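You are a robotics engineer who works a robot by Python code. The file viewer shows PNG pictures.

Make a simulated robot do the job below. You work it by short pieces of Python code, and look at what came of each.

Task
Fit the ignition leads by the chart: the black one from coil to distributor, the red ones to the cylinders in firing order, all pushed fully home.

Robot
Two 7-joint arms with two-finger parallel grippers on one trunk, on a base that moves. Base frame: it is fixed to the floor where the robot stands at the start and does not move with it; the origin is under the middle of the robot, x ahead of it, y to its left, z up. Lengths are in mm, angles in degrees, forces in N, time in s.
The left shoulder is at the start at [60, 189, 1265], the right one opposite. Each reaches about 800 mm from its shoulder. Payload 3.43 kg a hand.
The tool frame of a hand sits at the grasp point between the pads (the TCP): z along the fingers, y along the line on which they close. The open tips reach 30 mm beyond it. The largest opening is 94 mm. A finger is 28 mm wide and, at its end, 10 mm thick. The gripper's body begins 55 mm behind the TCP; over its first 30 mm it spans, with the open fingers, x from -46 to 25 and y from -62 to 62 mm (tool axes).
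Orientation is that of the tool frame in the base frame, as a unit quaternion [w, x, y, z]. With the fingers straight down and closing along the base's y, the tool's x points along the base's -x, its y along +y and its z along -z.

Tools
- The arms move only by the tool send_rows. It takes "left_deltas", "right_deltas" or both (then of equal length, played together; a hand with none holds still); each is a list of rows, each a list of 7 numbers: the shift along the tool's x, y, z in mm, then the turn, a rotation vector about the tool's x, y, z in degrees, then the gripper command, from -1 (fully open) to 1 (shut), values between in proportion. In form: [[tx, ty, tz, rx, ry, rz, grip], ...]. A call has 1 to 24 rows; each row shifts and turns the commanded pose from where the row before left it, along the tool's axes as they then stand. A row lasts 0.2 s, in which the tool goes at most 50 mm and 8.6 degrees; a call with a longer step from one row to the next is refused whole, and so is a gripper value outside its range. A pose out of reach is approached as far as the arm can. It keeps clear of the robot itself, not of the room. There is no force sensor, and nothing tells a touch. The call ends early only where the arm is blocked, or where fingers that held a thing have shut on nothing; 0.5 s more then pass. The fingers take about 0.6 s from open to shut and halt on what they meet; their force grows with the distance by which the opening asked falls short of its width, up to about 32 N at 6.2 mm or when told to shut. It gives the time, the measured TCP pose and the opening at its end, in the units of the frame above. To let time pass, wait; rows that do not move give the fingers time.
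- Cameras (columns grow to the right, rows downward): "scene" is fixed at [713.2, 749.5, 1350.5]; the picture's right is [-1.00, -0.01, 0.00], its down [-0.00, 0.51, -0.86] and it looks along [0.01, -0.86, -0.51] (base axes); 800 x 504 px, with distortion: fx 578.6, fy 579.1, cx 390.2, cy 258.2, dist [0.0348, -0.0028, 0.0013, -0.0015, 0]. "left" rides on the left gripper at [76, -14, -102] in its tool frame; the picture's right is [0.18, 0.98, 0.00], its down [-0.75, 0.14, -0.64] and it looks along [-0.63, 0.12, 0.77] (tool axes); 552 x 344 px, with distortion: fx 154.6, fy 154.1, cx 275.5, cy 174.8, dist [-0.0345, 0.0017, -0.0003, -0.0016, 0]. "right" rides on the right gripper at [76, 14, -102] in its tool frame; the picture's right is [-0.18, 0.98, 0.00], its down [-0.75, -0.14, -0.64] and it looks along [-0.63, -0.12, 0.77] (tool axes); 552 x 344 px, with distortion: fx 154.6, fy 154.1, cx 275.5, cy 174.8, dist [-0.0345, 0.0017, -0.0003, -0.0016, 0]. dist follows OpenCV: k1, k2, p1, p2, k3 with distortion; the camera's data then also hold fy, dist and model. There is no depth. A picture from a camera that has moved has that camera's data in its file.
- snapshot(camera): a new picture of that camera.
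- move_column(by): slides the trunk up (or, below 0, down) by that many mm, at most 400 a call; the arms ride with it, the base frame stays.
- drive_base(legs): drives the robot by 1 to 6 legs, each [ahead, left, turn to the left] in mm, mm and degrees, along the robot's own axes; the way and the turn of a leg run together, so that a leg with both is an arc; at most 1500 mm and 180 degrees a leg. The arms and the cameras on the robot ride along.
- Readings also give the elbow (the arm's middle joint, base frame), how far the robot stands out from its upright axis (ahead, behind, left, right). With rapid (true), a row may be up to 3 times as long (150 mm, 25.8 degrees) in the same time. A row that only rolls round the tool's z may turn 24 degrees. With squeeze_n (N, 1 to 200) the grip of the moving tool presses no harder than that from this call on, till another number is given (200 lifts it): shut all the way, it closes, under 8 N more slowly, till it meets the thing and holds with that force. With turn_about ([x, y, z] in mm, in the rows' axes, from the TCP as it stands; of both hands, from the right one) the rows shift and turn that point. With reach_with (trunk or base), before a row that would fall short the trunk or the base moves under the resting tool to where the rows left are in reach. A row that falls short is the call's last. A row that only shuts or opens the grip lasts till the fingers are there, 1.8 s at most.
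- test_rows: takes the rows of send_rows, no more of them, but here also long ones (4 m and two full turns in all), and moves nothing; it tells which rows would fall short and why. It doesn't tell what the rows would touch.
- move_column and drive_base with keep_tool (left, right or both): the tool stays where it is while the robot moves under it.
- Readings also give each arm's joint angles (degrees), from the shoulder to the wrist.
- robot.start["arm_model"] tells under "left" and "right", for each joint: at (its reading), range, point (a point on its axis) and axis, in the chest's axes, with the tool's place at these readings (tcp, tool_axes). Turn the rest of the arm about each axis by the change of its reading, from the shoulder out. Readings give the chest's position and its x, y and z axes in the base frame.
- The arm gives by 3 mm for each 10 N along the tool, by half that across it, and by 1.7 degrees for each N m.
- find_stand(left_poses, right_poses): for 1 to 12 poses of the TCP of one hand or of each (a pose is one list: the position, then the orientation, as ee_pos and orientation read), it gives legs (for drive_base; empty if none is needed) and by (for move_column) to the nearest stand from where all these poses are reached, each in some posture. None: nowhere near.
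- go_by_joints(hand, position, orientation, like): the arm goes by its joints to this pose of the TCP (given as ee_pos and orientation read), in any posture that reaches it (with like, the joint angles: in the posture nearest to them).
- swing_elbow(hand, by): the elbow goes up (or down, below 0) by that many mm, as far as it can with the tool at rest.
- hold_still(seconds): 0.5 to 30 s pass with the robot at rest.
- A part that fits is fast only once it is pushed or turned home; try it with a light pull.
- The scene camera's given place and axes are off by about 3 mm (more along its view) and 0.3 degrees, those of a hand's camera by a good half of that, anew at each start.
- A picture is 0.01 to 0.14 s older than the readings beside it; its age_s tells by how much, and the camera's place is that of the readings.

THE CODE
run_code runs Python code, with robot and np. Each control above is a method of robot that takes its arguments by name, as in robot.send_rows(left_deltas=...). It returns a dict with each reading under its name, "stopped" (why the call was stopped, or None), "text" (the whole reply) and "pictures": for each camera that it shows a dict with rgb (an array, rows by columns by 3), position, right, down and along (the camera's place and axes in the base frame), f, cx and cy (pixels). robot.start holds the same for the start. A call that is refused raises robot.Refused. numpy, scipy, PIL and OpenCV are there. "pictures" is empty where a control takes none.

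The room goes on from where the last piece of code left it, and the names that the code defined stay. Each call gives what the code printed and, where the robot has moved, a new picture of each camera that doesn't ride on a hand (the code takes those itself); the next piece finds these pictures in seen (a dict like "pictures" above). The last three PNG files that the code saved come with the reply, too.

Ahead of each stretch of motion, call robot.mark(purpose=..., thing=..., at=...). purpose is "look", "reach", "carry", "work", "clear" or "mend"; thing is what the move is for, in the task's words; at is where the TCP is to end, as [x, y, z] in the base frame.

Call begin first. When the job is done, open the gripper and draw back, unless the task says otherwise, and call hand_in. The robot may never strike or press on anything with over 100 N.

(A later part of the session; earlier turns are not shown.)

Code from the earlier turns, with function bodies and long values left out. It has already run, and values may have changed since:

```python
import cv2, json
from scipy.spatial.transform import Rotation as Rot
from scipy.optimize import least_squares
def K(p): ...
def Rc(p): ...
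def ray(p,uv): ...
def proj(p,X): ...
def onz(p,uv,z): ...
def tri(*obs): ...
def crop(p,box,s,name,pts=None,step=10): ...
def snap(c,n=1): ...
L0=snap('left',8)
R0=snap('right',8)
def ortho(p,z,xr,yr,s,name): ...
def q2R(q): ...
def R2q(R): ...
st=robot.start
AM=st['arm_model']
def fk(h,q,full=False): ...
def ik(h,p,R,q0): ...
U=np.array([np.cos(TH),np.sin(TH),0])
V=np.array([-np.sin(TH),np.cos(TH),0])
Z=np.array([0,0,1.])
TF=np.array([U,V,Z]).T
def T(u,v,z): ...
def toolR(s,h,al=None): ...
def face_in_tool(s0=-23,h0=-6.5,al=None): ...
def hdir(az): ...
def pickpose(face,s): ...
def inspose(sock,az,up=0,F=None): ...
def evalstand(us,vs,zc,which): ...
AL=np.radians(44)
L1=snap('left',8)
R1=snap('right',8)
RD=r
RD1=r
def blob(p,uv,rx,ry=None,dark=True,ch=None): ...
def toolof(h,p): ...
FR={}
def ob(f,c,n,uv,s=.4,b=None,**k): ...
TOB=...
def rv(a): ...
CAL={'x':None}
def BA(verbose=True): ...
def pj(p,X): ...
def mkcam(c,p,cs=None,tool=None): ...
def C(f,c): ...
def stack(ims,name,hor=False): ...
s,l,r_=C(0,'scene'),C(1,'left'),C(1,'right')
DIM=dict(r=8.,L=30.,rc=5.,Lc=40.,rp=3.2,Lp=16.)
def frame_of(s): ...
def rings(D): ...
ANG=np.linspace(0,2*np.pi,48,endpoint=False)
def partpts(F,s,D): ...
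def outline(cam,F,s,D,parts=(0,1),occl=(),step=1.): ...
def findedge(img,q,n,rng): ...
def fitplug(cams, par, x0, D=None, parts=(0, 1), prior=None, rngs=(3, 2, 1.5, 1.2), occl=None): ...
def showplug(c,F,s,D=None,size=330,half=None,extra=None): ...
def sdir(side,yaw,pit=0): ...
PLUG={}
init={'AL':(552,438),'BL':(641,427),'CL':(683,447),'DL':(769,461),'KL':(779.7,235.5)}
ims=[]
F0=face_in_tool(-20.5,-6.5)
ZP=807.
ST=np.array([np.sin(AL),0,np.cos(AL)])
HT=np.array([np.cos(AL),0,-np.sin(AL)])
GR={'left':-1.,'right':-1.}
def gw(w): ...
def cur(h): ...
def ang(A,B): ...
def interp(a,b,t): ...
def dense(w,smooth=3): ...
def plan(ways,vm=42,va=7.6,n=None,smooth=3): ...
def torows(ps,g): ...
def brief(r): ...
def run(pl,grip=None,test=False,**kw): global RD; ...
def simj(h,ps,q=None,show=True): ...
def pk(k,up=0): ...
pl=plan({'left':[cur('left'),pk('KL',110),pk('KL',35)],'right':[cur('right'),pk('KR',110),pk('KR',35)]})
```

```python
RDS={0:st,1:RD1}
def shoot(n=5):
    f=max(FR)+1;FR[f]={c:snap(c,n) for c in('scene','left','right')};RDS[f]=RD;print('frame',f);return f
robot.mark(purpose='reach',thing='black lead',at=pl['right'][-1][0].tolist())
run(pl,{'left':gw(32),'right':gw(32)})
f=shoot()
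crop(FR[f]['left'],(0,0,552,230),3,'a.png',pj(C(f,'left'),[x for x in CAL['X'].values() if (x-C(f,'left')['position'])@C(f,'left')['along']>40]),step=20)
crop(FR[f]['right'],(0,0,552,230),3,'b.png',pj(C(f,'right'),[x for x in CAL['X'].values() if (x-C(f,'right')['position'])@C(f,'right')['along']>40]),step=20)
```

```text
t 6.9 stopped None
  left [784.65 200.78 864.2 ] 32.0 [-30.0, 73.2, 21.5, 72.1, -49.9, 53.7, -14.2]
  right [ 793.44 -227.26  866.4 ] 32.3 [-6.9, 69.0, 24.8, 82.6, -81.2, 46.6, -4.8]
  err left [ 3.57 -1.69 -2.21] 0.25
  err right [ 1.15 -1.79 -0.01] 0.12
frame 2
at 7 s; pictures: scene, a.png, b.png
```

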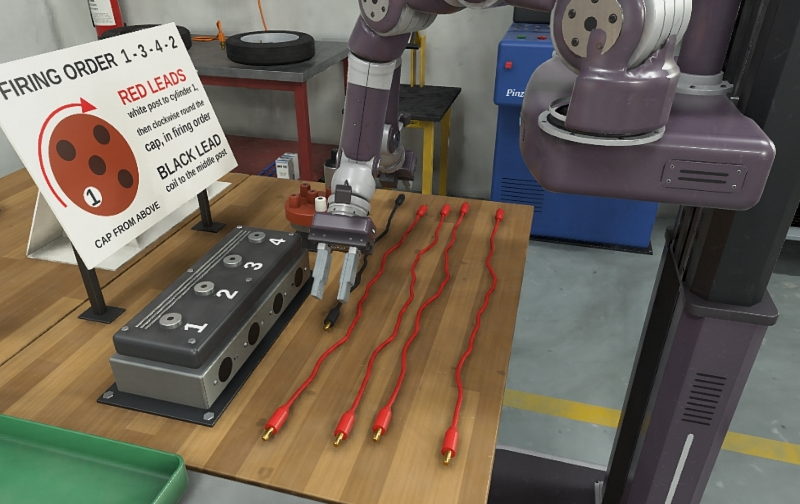

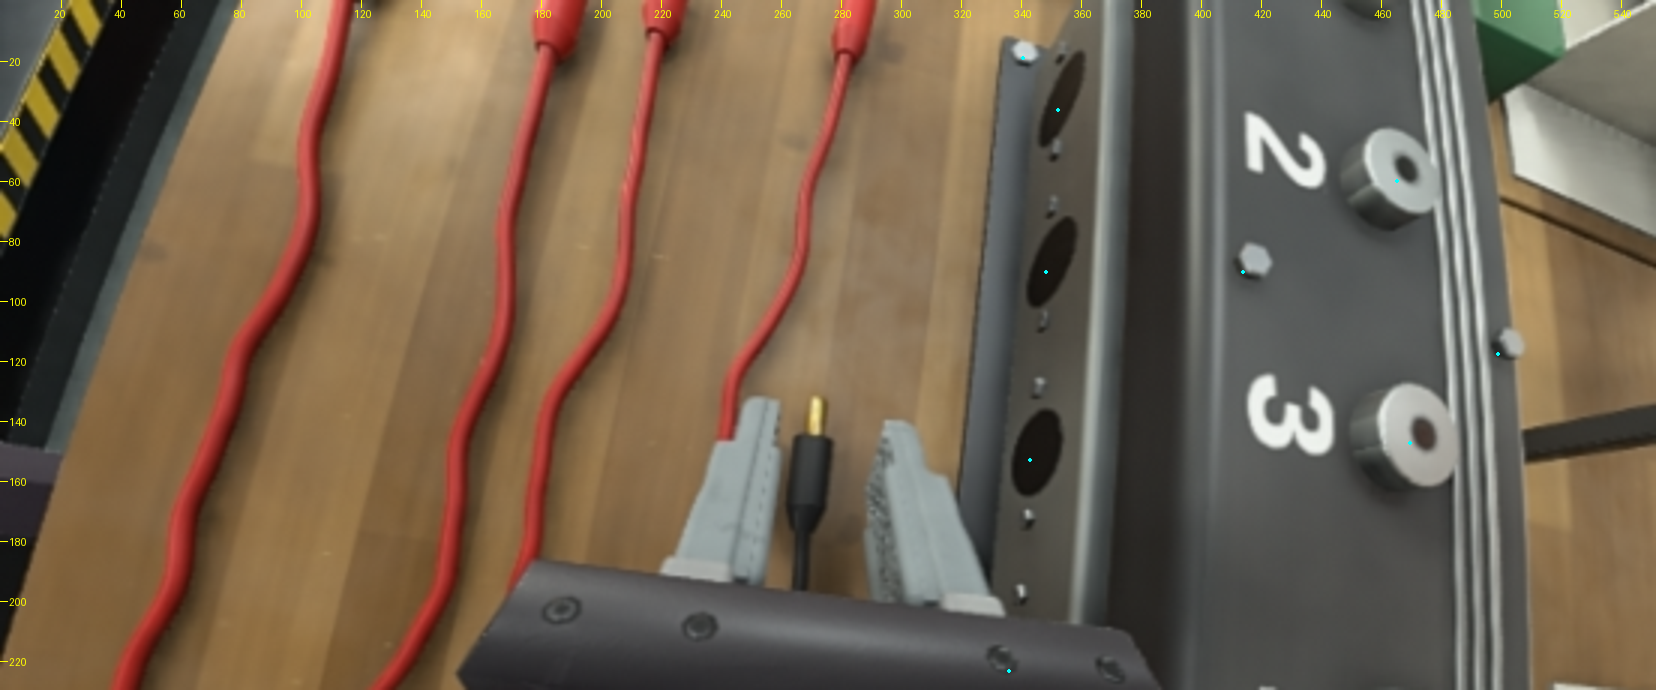

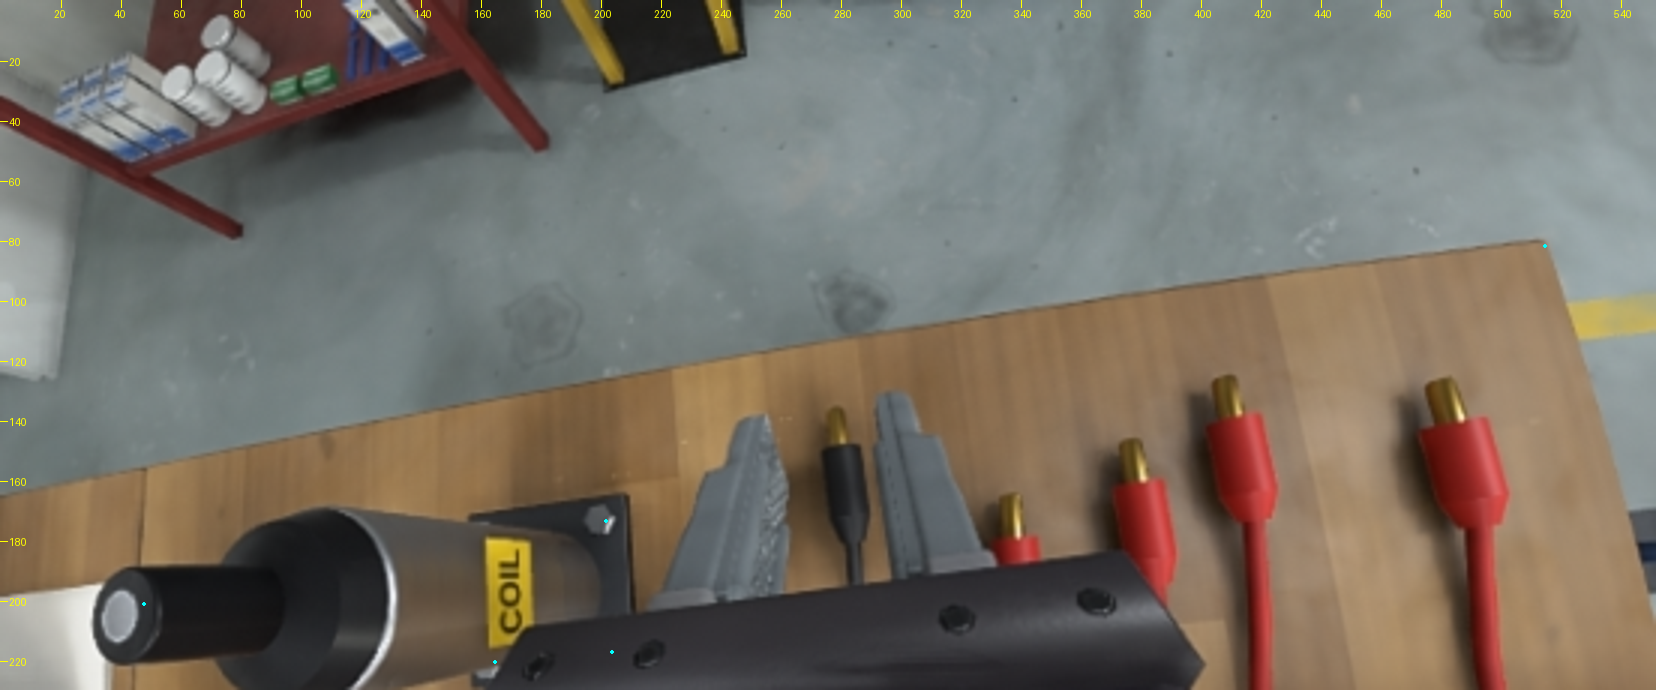

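```python
for f_ in FR:
  for h in('left','right'):
    p=FR[f_][h];rd=RDS[f_];R=q2R(rd[h+'_orientation']);t=toolof(h,p)
    a,B=fk(h,rd[h+'_joint angles']);A=np.array(rd['chest axes'])
    print(f_,h,R.T@(p['position']-rd[h+'_ee_pos']),'cam-read',(t[0]-rd[h+'_ee_pos'])@TF,round(ang(R,t[1]),2),'fk-read',(A.T@a+rd['chest position']-rd[h+'_ee_pos'])@TF)
print(RD['text'])
crop(FR[2]['left'],(325,0,515,180),7,'a.png')
stack([crop(FR[2]['right'],(25,160,215,230),7,None),crop(FR[2]['right'],(385,70,525,185),7,None)],'b.png')
stack([crop(FR[2]['left'],(235,120,320,200),8,None),crop(FR[2]['right'],(235,120,320,200),8,None)],None,True)
stack([stack([crop(FR[2]['left'],(235,120,320,200),8,None),crop(FR[2]['right'],(235,120,320,200),8,None)],None,True),crop(FR[2]['scene'],(295,260,375,335),8,None)],'c.png')
```

```text
0 left [  75.71  -13.1  -103.25] cam-read [-0.45  0.07  0.23] 0.09 fk-read [-1.63 -0.41  1.95]
0 right [  75.33   13.14 -102.58] cam-read [ 0.47 -0.28  0.3 ] 0.08 fk-read [-1.81 -0.76  1.34]
1 left [  74.77  -13.13 -102.91] cam-read [ 0.41 -0.18 -0.23] 0.09 fk-read [-0.77 -0.2   0.26]
1 right [  75.9    14.09 -102.1 ] cam-read [-0.38  0.39 -0.3 ] 0.08 fk-read [-1.23 -0.97  0.38]
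2 left [  77.29  -15.2  -103.59] cam-read [-1.95  1.01  1.84] 0.1 fk-read [-3.5  -0.31  1.45]
2 right [  75.62   14.13 -101.96] cam-read [-0.35 -0.48 -0.22] 0.11 fk-read [-1.05 -0.9   0.58]
time_s: 6.9
left_ee_pos: [809.8, -14.8, 864.2]
left_orientation: [-0.24, 0.728, 0.563, 0.308]
left_finger_gap: 32.0
left_joint angles: [-30.0, 73.2, 21.5, 72.1, -49.9, 53.7, -14.2]
left_elbow: [706.4, -89.5, 1264.8]
right_ee_pos: [704.6, -429.8, 866.4]
right_orientation: [-0.308, -0.567, 0.725, -0.241]
right_finger_gap: 32.3
right_joint angles: [-6.9, 69.0, 24.8, 82.6, -81.2, 46.6, -4.8]
right_elbow: [687.4, -277.8, 1276.8]
left joints allow a turn about the tool's z of: [160.0, -190.0]
right joints allow a turn about the tool's z of: [200.0, -170.0]
trunk travel left (down, up): [-837.0, 153.0]
robot x, y, heading: [378.5, -38.0, -15.6]
stands out: [467.0, 247.0, 278.0, 326.0]
chest position: [380.6, -37.2, 1265.1]
chest axes: [[0.9643, -0.2648, -0.0021], [0.2648, 0.9643, 0.0006], [0.0019, -0.0011, 1.0]]
at 7 s; pictures: a.png, b.png, c.png
```

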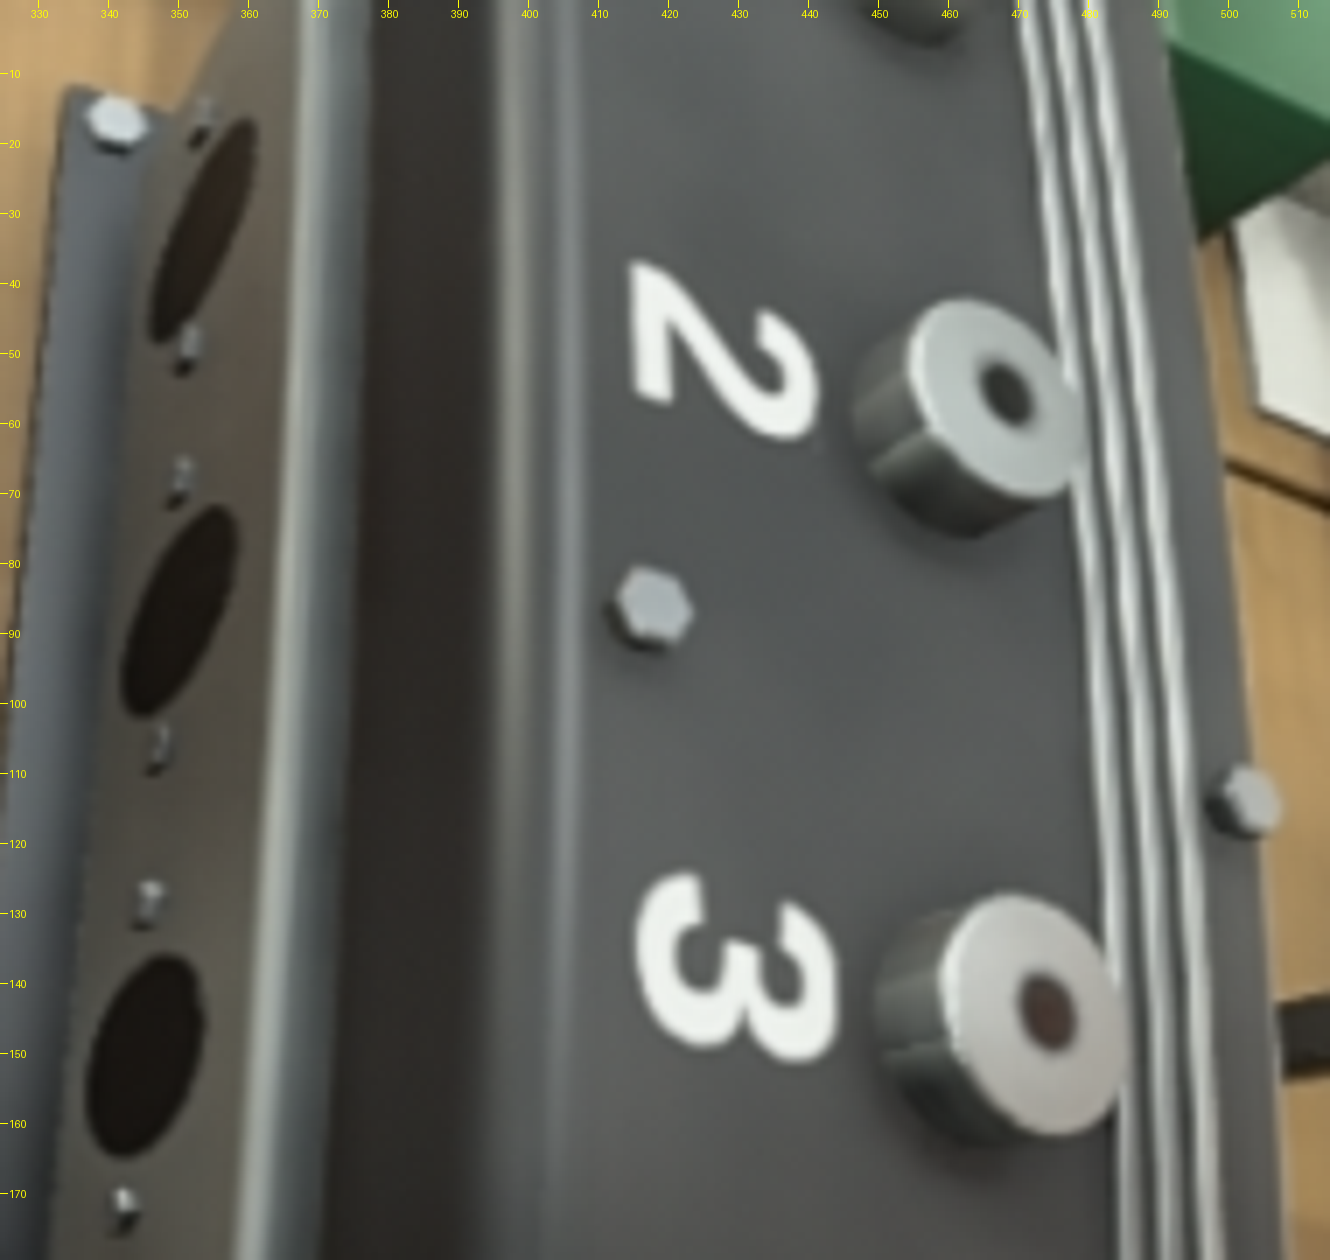

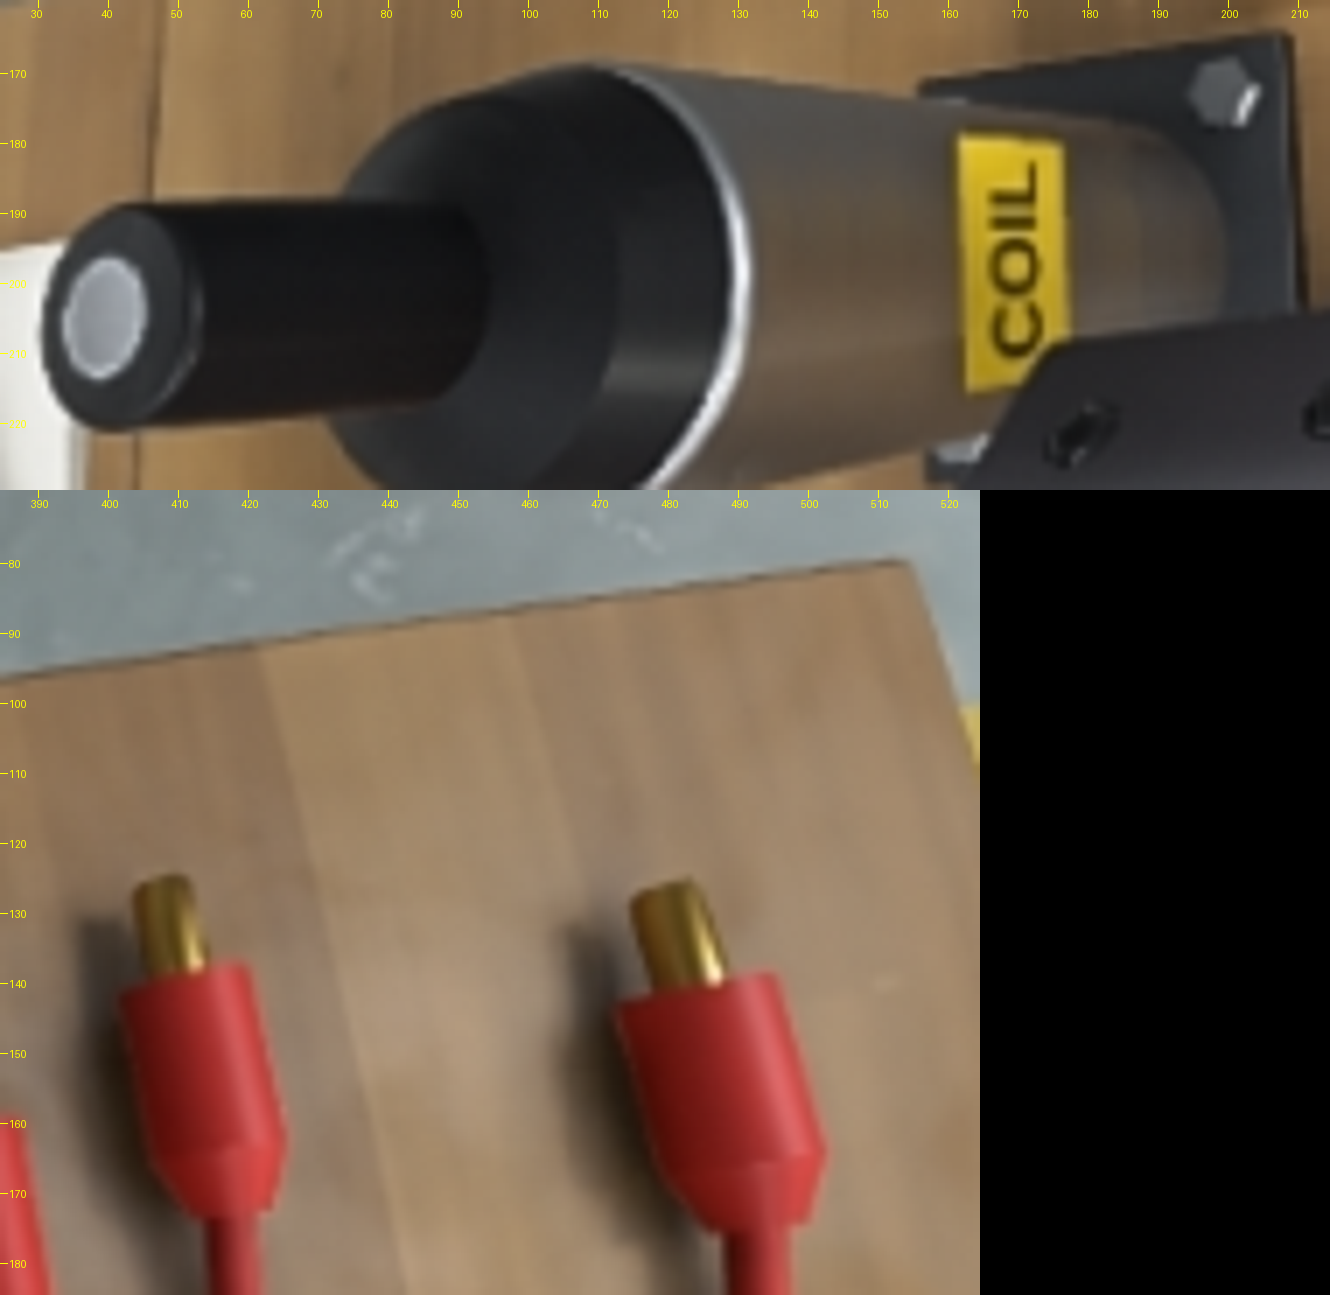

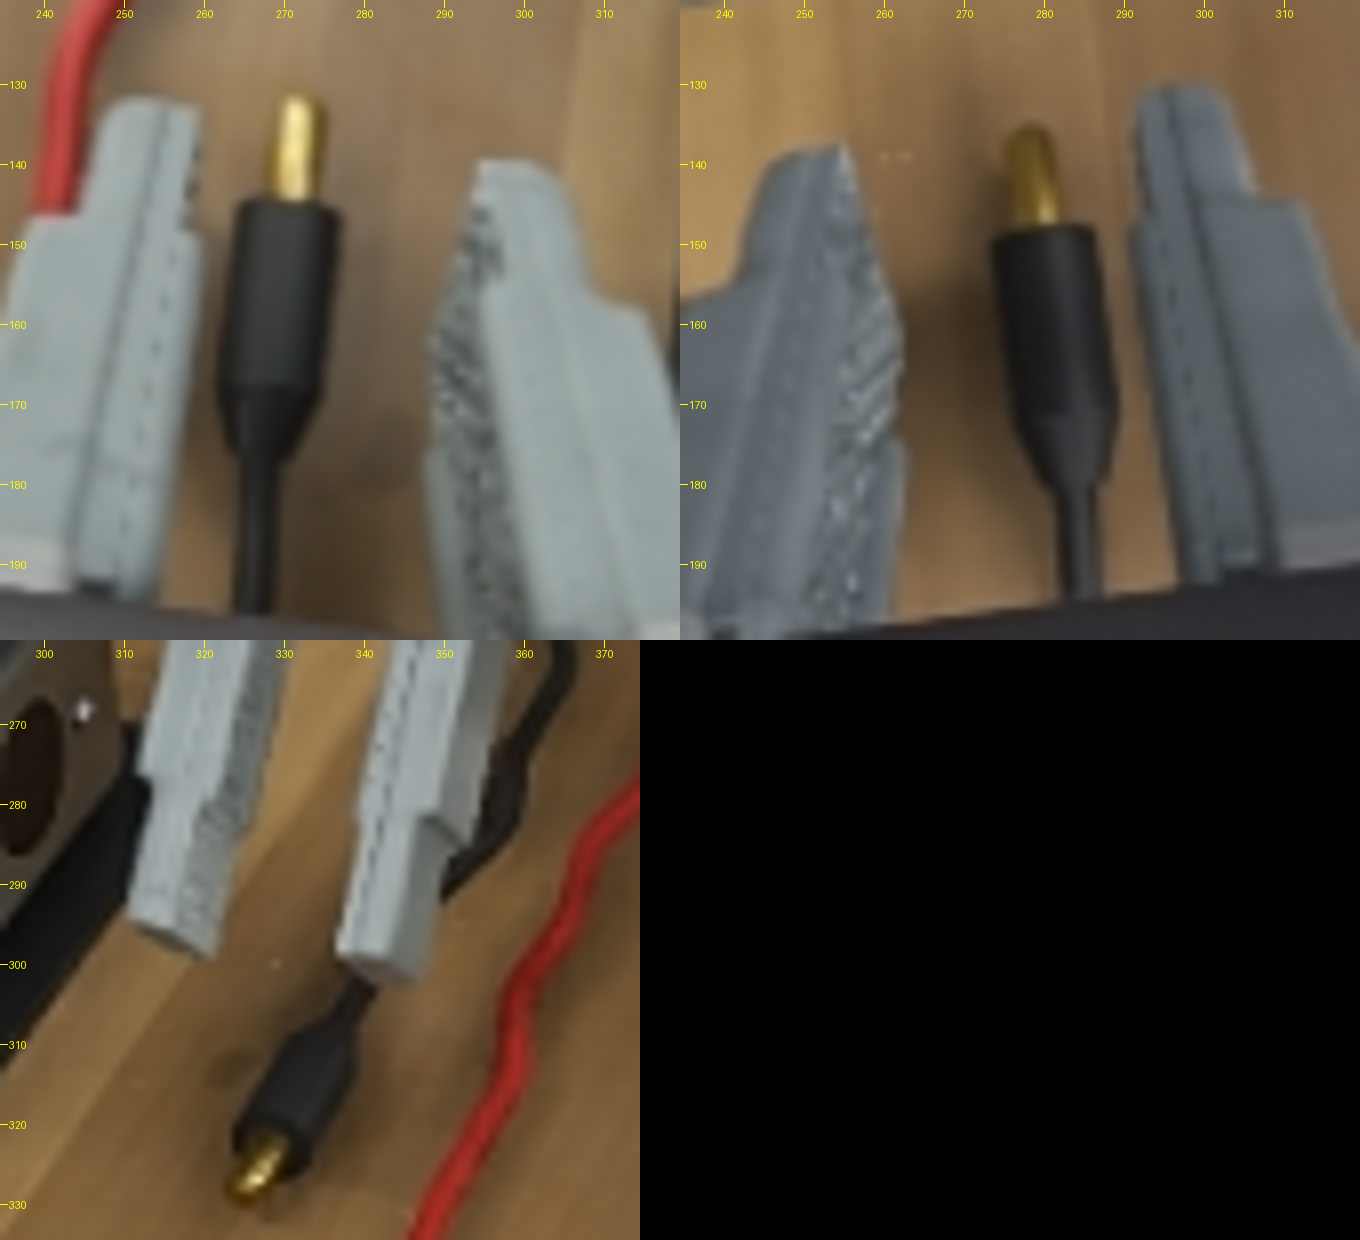

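```python
def cur(h): return toolof(h,robot.snapshot(camera=h)['pictures'][h])
ob(2,'left','c2',(468.2,56),.2,(7,8));ob(2,'left','c3',(474,144.1),.2,(8,9))
for k,u in {'t2':(417.5,86.3),'t4':(502.8,114),'eb1':(341.2,17),'p1':(353.3,33.5),'p2':(349.9,87.5),'p3':(345.1,150.6)}.items(): ob(2,'left',k,u,.7)
ob(2,'right','coil',(39.5,205),.25,(9,12),dark=False)
for k,u in {'cb1':(199.3,172.6),'corner':(514,79.3)}.items(): ob(2,'right',k,u,.6)
TOB+=[(0,'left','left',(14,-47,30),(224.8,127.3),.6),(0,'left','left',(14,47,30),(325.6,144.8),.6),(0,'left','left',(-14,47,30),(316.3,167),.7),
(1,'right','right',(14,47.2,30),(325.4,125.2),.6),(1,'right','right',(14,-47.2,30),(223.5,142.8),.6),(1,'right','right',(-14,-47.2,30),(234,165.8),.7),
(2,'left','left',(14,-16,30),(259.8,132.8),.6),(2,'left','left',(14,16,30),(294,139),.5),(2,'left','left',(-14,16,30),(287.6,163),.8),
(2,'right','right',(14,16.1,30),(291.2,130.8),.6),(2,'right','right',(14,-16.1,30),(255.6,137.1),.5),(2,'right','right',(-14,-16.1,30),(262.5,161),.8),
(2,'scene','left',(14,-16,30),(336.3,298.4),.4),(2,'scene','left',(14,16,30),(317,295.3),.6),(2,'scene','left',(14,26,30),(310.2,294.4),.6),(2,'scene','left',(-14,16,30),(321.3,299.2),.4),(2,'scene','left',(-14,-26,30),(346.7,302.6),.6)]
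BA(2)
def fit_table_plug(k,cams,fixz=None,show=None,free=False):
    side=1 if k[1]=='L' else -1
    par=lambda x,i:(T(*x[:3]),sdir(side,x[3]),dict(DIM,r=x[4],L=x[5],Lc=x[6],rp=x[7],Lp=x[8]))
    d0=np.array([DIM[a] for a in('r','L','Lc','rp','Lp')]);x0=np.r_[PLUG[k][:2],ZP,PLUG[k][3],d0]
    x,sd,e=fitplug(cams,par,x0,prior=lambda x:np.r_[(x[4:]-d0)/(2 if free else .2),(x[2]-ZP)/(.01 if fixz else 5)],rngs=(4,3,2,1.5,1.2));print(k,x,sd,round(e,2))
    return x,stack([showplug(c,*par(x,0),size=260) for c in cams],None)
ims=[]
for k,cs_ in {'KL':[(0,'scene'),(1,'left'),(1,'right'),(2,'left')],'KR':[(0,'scene'),(1,'left'),(2,'right')],'AR':[(0,'scene'),(1,'right'),(2,'right')],'BR':[(0,'scene'),(1,'right'),(2,'right')],'BL':[(0,'scene'),(1,'left'),(1,'right')]}.items():
    x,im=fit_table_plug(k,[C(*a) for a in cs_],free=True);ims.append(im);PLUG[k]=x[:4]
stack(ims,'a.png',True)
```

```text
cost 138.4110024394878 139
{'scene': array([ 1.03,  0.44, -0.72,  0.15, -0.11, -0.02]), 'left': array([ 0.11, -0.6 ,  0.21,  0.27,  0.04,  0.1 ]), 'right': array([ 0.02,  0.33,  0.99, -0.11,  0.01,  0.05])}
sd [1.45 1.28 1.42 0.08 0.09 0.09 0.36 0.38 0.51 0.11 0.09 0.09 0.4  0.44 0.69 0.13 0.1  0.1 ]
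{(0, 'left'): array([ 0.5 , -0.38,  0.35,  0.04,  0.01,  0.03]), (1, 'left'): array([ 0.52,  0.88, -0.12,  0.03, -0.01,  0.06]), (1, 'right'): array([ 0.02, -0.7 ,  0.06, -0.06,  0.04,  0.03]), (2, 'left'): array([-0.11,  0.  , -1.75, -0.01,  0.1 , -0.07]), (2, 'right'): array([-0.1 ,  0.06, -0.78,  0.03, -0.03, -0.09])}
out 0 scene b [-0.44  0.39]
out 1 left a [-0.91 -0.09]
out 1 left b [-0.99 -0.14]
out 1 left c4 [-0.67 -0.05]
out 1 left c3 [0.5  0.05]
out 1 left c2 [ 0.6  -0.04]
out 1 left coil [0.15 0.88]
out 1 left cb3 [-0.93  0.1 ]
out 1 left eb2 [-0.76  0.11]
out 1 left p4 [-0.76  0.08]
out 1 scene ('right', (-14, 57, 30)) [ 1.55 -0.35]
a [942.73 -11.21 897.09] [1.09 3.67 1.95]
b [943.35 -66.48 896.28] [1.23 4.53 2.28]
c [885.32 -59.5  901.01] [0.66 0.77 0.84]
c1 [930.67 400.05 901.53] [0.78 0.73 0.86]
c2 [931.33 319.48 900.95] [0.7  0.61 0.78]
c3 [931.33 239.26 901.09] [0.67 0.56 0.81]
c4 [933.76 156.19 898.31] [0.85 1.91 1.27]
cb1 [ 902.23 -241.9   804.35] [0.94 1.3  1.61]
cb2 [ 901.57 -183.1   804.7 ] [1.04 1.64 1.71]
cb3 [ 956.26 -180.23  809.6 ] [1.91 2.53 3.06]
coil [ 931.38 -212.94  922.26] [1.1  0.93 0.98]
corner [ 502.3  -307.17  798.1 ] [1.   1.13 1.13]
db1 [871.44 -70.51 804.3 ] [0.88 1.13 1.43]
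db2 [871.98   6.56 802.59] [0.84 1.01 1.28]
eb1 [856.59 458.19 805.02] [0.86 0.8  1.  ]
eb2 [859.91  95.86 798.1 ] [0.97 2.37 2.37]
m [912.03 -32.34 901.01] [0.68 0.74 0.84]
p1 [862.51 399.73 830.69] [0.78 0.77 0.95]
p2 [862.98 319.04 830.61] [0.72 0.67 0.9 ]
p3 [863.13 238.82 830.27] [0.69 0.67 0.92]
p4 [865.42 155.44 826.73] [0.86 2.05 1.83]
t1 [881.95 428.85 896.47] [0.88 0.97 1.05]
t2 [883.27 279.43 895.66] [0.75 0.64 0.85]
t3 [885.37 128.24 891.73] [0.96 1.92 1.76]
t4 [979.64 279.28 895.56] [0.91 0.72 0.89]
t5 [982.8  127.38 892.18] [1.23 1.93 1.53]
w [885.34  -5.27 900.93] [0.63 0.68 0.8 ]
KL [779.99 236.27 806.79   2.     8.29  27.89  37.2    2.02  16.73] [0.08 0.2  0.23 0.21 0.06 0.58 0.43 0.13 0.49] 0.66
KR [ 792.96 -256.63  808.05    1.45    8.11   28.2    37.22    3.65   17.56] [0.11 0.3  0.47 0.25 0.08 0.77 0.72 0.19 0.4 ] 0.81
AR [ 570.17 -236.22  808.05    3.63    8.49   27.1    37.37    2.96   17.15] [0.14 0.15 0.13 0.22 0.07 0.48 0.33 0.08 0.25] 0.87
BR [ 645.22 -247.61  807.99   -0.66    8.21   28.45   37.53   -0.22   17.4 ] [0.14 0.17 0.18 0.29 0.08 0.54 0.4  0.16 0.28] 1.1
BL [641.75 424.78 805.81   0.     8.12  27.87  37.81  -0.03  12.85] [0.12 0.31 0.22 0.33 0.08 0.82 0.89 0.35 0.72] 1.1
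at 7 s; pictures: a.png
```

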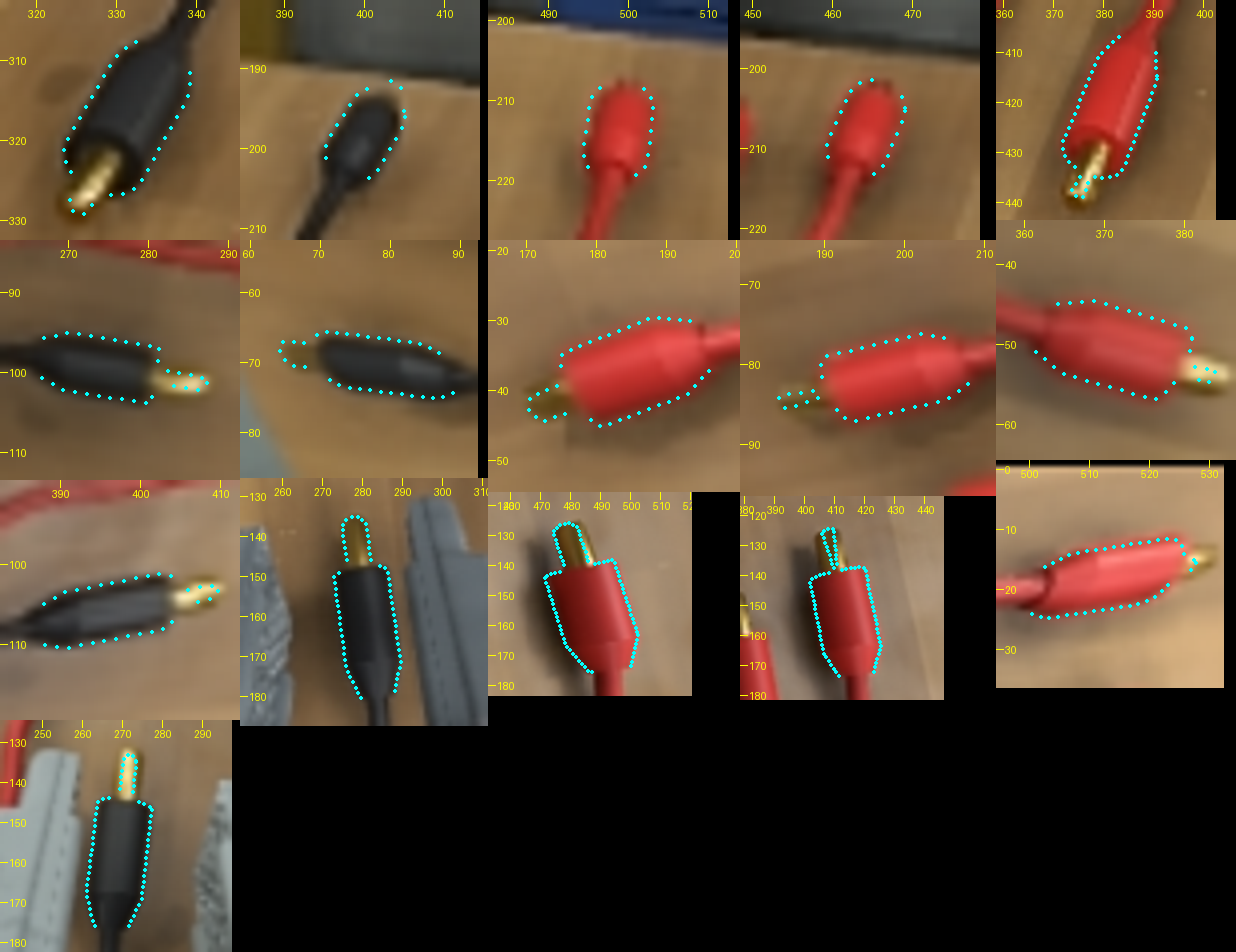

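```python
_ls=least_squares
class _S: pass
def gn(res,x0,it=5,c=2.):
    x=x0.copy()
    for k in range(it):
        r=res(x)
        if k in(0,2): J=np.array([(res(x+1e-3*e)-r)/1e-3 for e in np.eye(len(x))]).T
        for m in range(3):
            rr=r if m==0 else r+J@dx
            w=np.ones_like(r) if k==0 else (1+(rr/c)**2)**-.25
            dx=np.linalg.lstsq(J*w[:,None],-r*w,rcond=None)[0]
        x=x+dx
    s=_S();s.x=x;s.fun=res(x);s.jac=J*w[:,None];s.cost=.5*s.fun@s.fun;return s
def least_squares(f,x0,**k):
    return gn(f,x0) if k.get('max_nfev')==15 else _ls(f,x0,**k)
BA(2)
DIM.update(r=8.2,L=28.,Lc=37.4,rp=3.5,Lp=17.3)
def fit_table_plug(k,cams,fixz=None,free=False):
    side=1 if k[1]=='L' else -1
    par=lambda x,i:(T(*x[:3]),sdir(side,x[3],x[4]),DIM)
    x0=np.r_[PLUG[k][:2],ZP,PLUG[k][3],0]
    x,sd,e=fitplug(cams,par,x0,parts=(0,),prior=lambda x:np.r_[x[4]/(3 if free else .05),(x[2]-ZP)/(.01 if fixz else 5)],rngs=(4,3,2,1.5,1.2));print(k,x,sd,round(e,2))
    return x,stack([showplug(c,*par(x,0),size=260) for c in cams],None)
ims=[]
for k,cs_ in {'KL':[(0,'scene'),(1,'left'),(1,'right'),(2,'left')],'KR':[(0,'scene'),(1,'left'),(2,'right')],'AR':[(0,'scene'),(1,'right'),(2,'right')],'BR':[(0,'scene'),(1,'right'),(2,'right')],'BL':[(0,'scene'),(1,'left'),(1,'right')]}.items():
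    x,im=fit_table_plug(k,[C(*a) for a in cs_],free=True);ims.append(im);PLUG[k]=x[:4]
stack(ims,'a.png',True)
```

```text
cost 29.135884494417933 139
{'scene': array([ 3.91,  0.37,  0.28,  0.22, -0.25,  0.27]), 'left': array([ 0.01, -0.95, -0.02,  0.15,  0.09,  0.15]), 'right': array([ 0.69,  0.44,  1.55, -0.09, -0.13,  0.08])}
sd [1.36 1.16 1.26 0.07 0.08 0.08 0.34 0.35 0.45 0.09 0.08 0.09 0.38 0.42 0.62 0.12 0.1  0.1 ]
{(0, 'left'): array([ 0.17, -0.12,  0.1 ,  0.  ,  0.04,  0.02]), (1, 'left'): array([-0.16,  0.58,  0.5 ,  0.02, -0.03,  0.04]), (1, 'right'): array([ 0.35, -0.  ,  0.63, -0.03,  0.  , -0.02]), (2, 'left'): array([-0.26, -1.07, -0.88,  0.03,  0.01, -0.09]), (2, 'right'): array([ 0.04,  0.42, -0.43,  0.01, -0.03, -0.04])}
a [937.88  -5.61 903.4 ] [0.67 0.91 0.8 ]
b [937.59 -59.   903.42] [0.7  1.05 0.87]
c [883.8  -58.61 903.58] [0.6  0.65 0.68]
c1 [931.1 397.5 902.8] [0.71 0.64 0.68]
c2 [931.03 317.73 902.64] [0.63 0.54 0.61]
c3 [930.84 237.82 902.84] [0.6  0.51 0.62]
c4 [930.78 158.17 902.81] [0.61 0.68 0.68]
cb1 [ 901.03 -241.32  805.06] [0.86 1.22 1.34]
cb2 [ 901.23 -183.27  805.1 ] [0.95 1.47 1.4 ]
cb3 [ 959.22 -182.94  804.41] [1.48 1.99 2.12]
coil [ 929.27 -212.31  923.09] [0.94 0.87 0.85]
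corner [ 502.51 -307.24  797.36] [0.93 1.05 1.04]
db1 [871.05 -70.43 805.16] [0.82 1.05 1.2 ]
db2 [871.05   7.   805.71] [0.79 0.9  1.12]
eb1 [857.   456.58 806.68] [0.8  0.72 0.83]
eb2 [856.82  99.42 804.93] [0.81 1.22 1.36]
m [910.52 -31.82 903.55] [0.61 0.64 0.68]
p1 [863.12 397.4  832.27] [0.73 0.69 0.76]
p2 [862.93 317.67 832.48] [0.67 0.62 0.74]
p3 [862.78 237.82 832.41] [0.65 0.61 0.76]
p4 [862.71 157.93 832.42] [0.71 1.06 1.05]
t1 [883.03 425.74 897.59] [0.79 0.76 0.79]
t2 [882.92 278.03 897.29] [0.7  0.59 0.7 ]
t3 [882.07 130.76 897.14] [0.81 1.06 1.12]
t4 [979.37 277.86 897.24] [0.84 0.66 0.74]
t5 [978.95 129.63 897.3 ] [1.   1.25 1.18]
w [884.01  -4.92 903.35] [0.57 0.58 0.64]
KL [780.49 235.17 807.79   1.36  -0.21] [0.12 0.17 0.39 0.35 1.12] 0.38
KR [ 792.92 -256.19  808.03    1.68   -0.76] [0.15 0.22 0.55 0.41 1.62] 0.57
AR [ 569.35 -235.95  807.71    1.15    0.02] [0.2  0.12 0.21 0.59 0.57] 0.55
BR [ 645.53 -247.25  807.57    0.09   -0.09] [0.21 0.18 0.29 0.68 0.93] 0.59
BL [642.14 423.82 806.59   0.36   0.88] [0.15 0.33 0.42 0.44 1.21] 0.9
at 7 s; pictures: a.png
```

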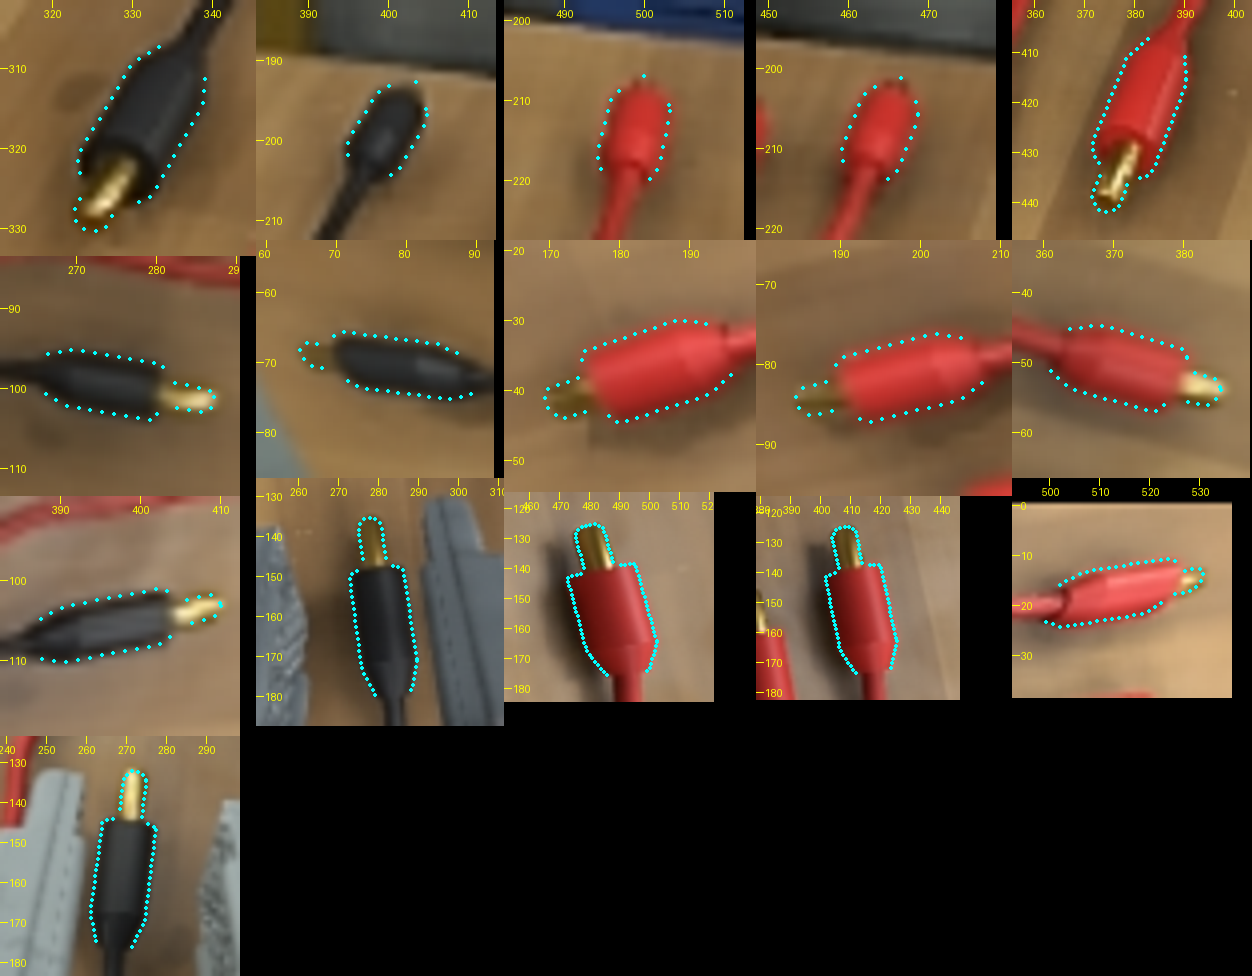

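```python
ZP=807.8
pl=plan({'left':[CAL['tools'][(2,'left')],pk('KL')],'right':[CAL['tools'][(2,'right')],pk('KR')]},n=4)
for h in pl: pl[h]+= [pl[h][-1]]*2
g=[gw(32)]*5+[1]
robot.mark(purpose='reach',thing='black lead',at=pl['right'][-1][0].tolist())
run(pl,{'left':g,'right':g})
f=shoot()
def inhand(h,f,k=None,x0=None,occ=True):
    c=C(f,h);t=c['tool']
    def par(x,i):
        s=ST+np.radians(x[3])*np.array([0,1.,0])+np.radians(x[4])*HT;return t[0]+t[1]@(F0+x[0]*ST+x[1]*np.array([0,1.,0])+x[2]*HT),t[1]@s/np.linalg.norm(s),DIM
    x,sd,e=fitplug([c],par,np.zeros(5) if x0 is None else x0,parts=(0,),prior=lambda x:x/np.array([5,1,1,1,2]),rngs=(2,1.5,1.2));print(h,'s,y,h,yaw,pitch',x,sd,round(e,2))
    return x,stack([showplug(c,*par(np.zeros(5),0),size=600,half=40),showplug(c,*par(x,0),size=600,half=40)],None)
for h in pl: print(h,(cur(h)[0]-pl[h][-1][0])@TF)
stack([inhand(h,f)[1] for h in pl],'a.png',True)
crop(FR[f]['scene'],(295,275,375,345),10,'b.png')
```

```text
t 9.3 stopped None
  left [780.81 204.18 832.1 ] 15.4 [-29.5, 79.3, 20.7, 66.9, -49.9, 53.2, -14.0]
  right [ 793.55 -223.91  833.  ] 15.2 [-7.6, 75.6, 24.2, 76.8, -80.9, 46.6, -4.8]
  err left [-0.33  2.03  1.53] 0.39
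  err right [ 0.93 -0.33  0.27] 0.31
frame 3
left [-0.33  2.03  1.53]
right [ 0.93 -0.33  0.27]
left s,y,h,yaw,pitch [-8.65 -2.69 21.08 -0.88 -0.69] [0.32 0.14 0.89 0.39 1.93] 2.29
right s,y,h,yaw,pitch [ 2.36 -1.25 -1.01 -0.92  6.78] [0.64 0.2  1.49 0.9  6.68] 1.15
at 9 s; pictures: scene, a.png, b.png
```

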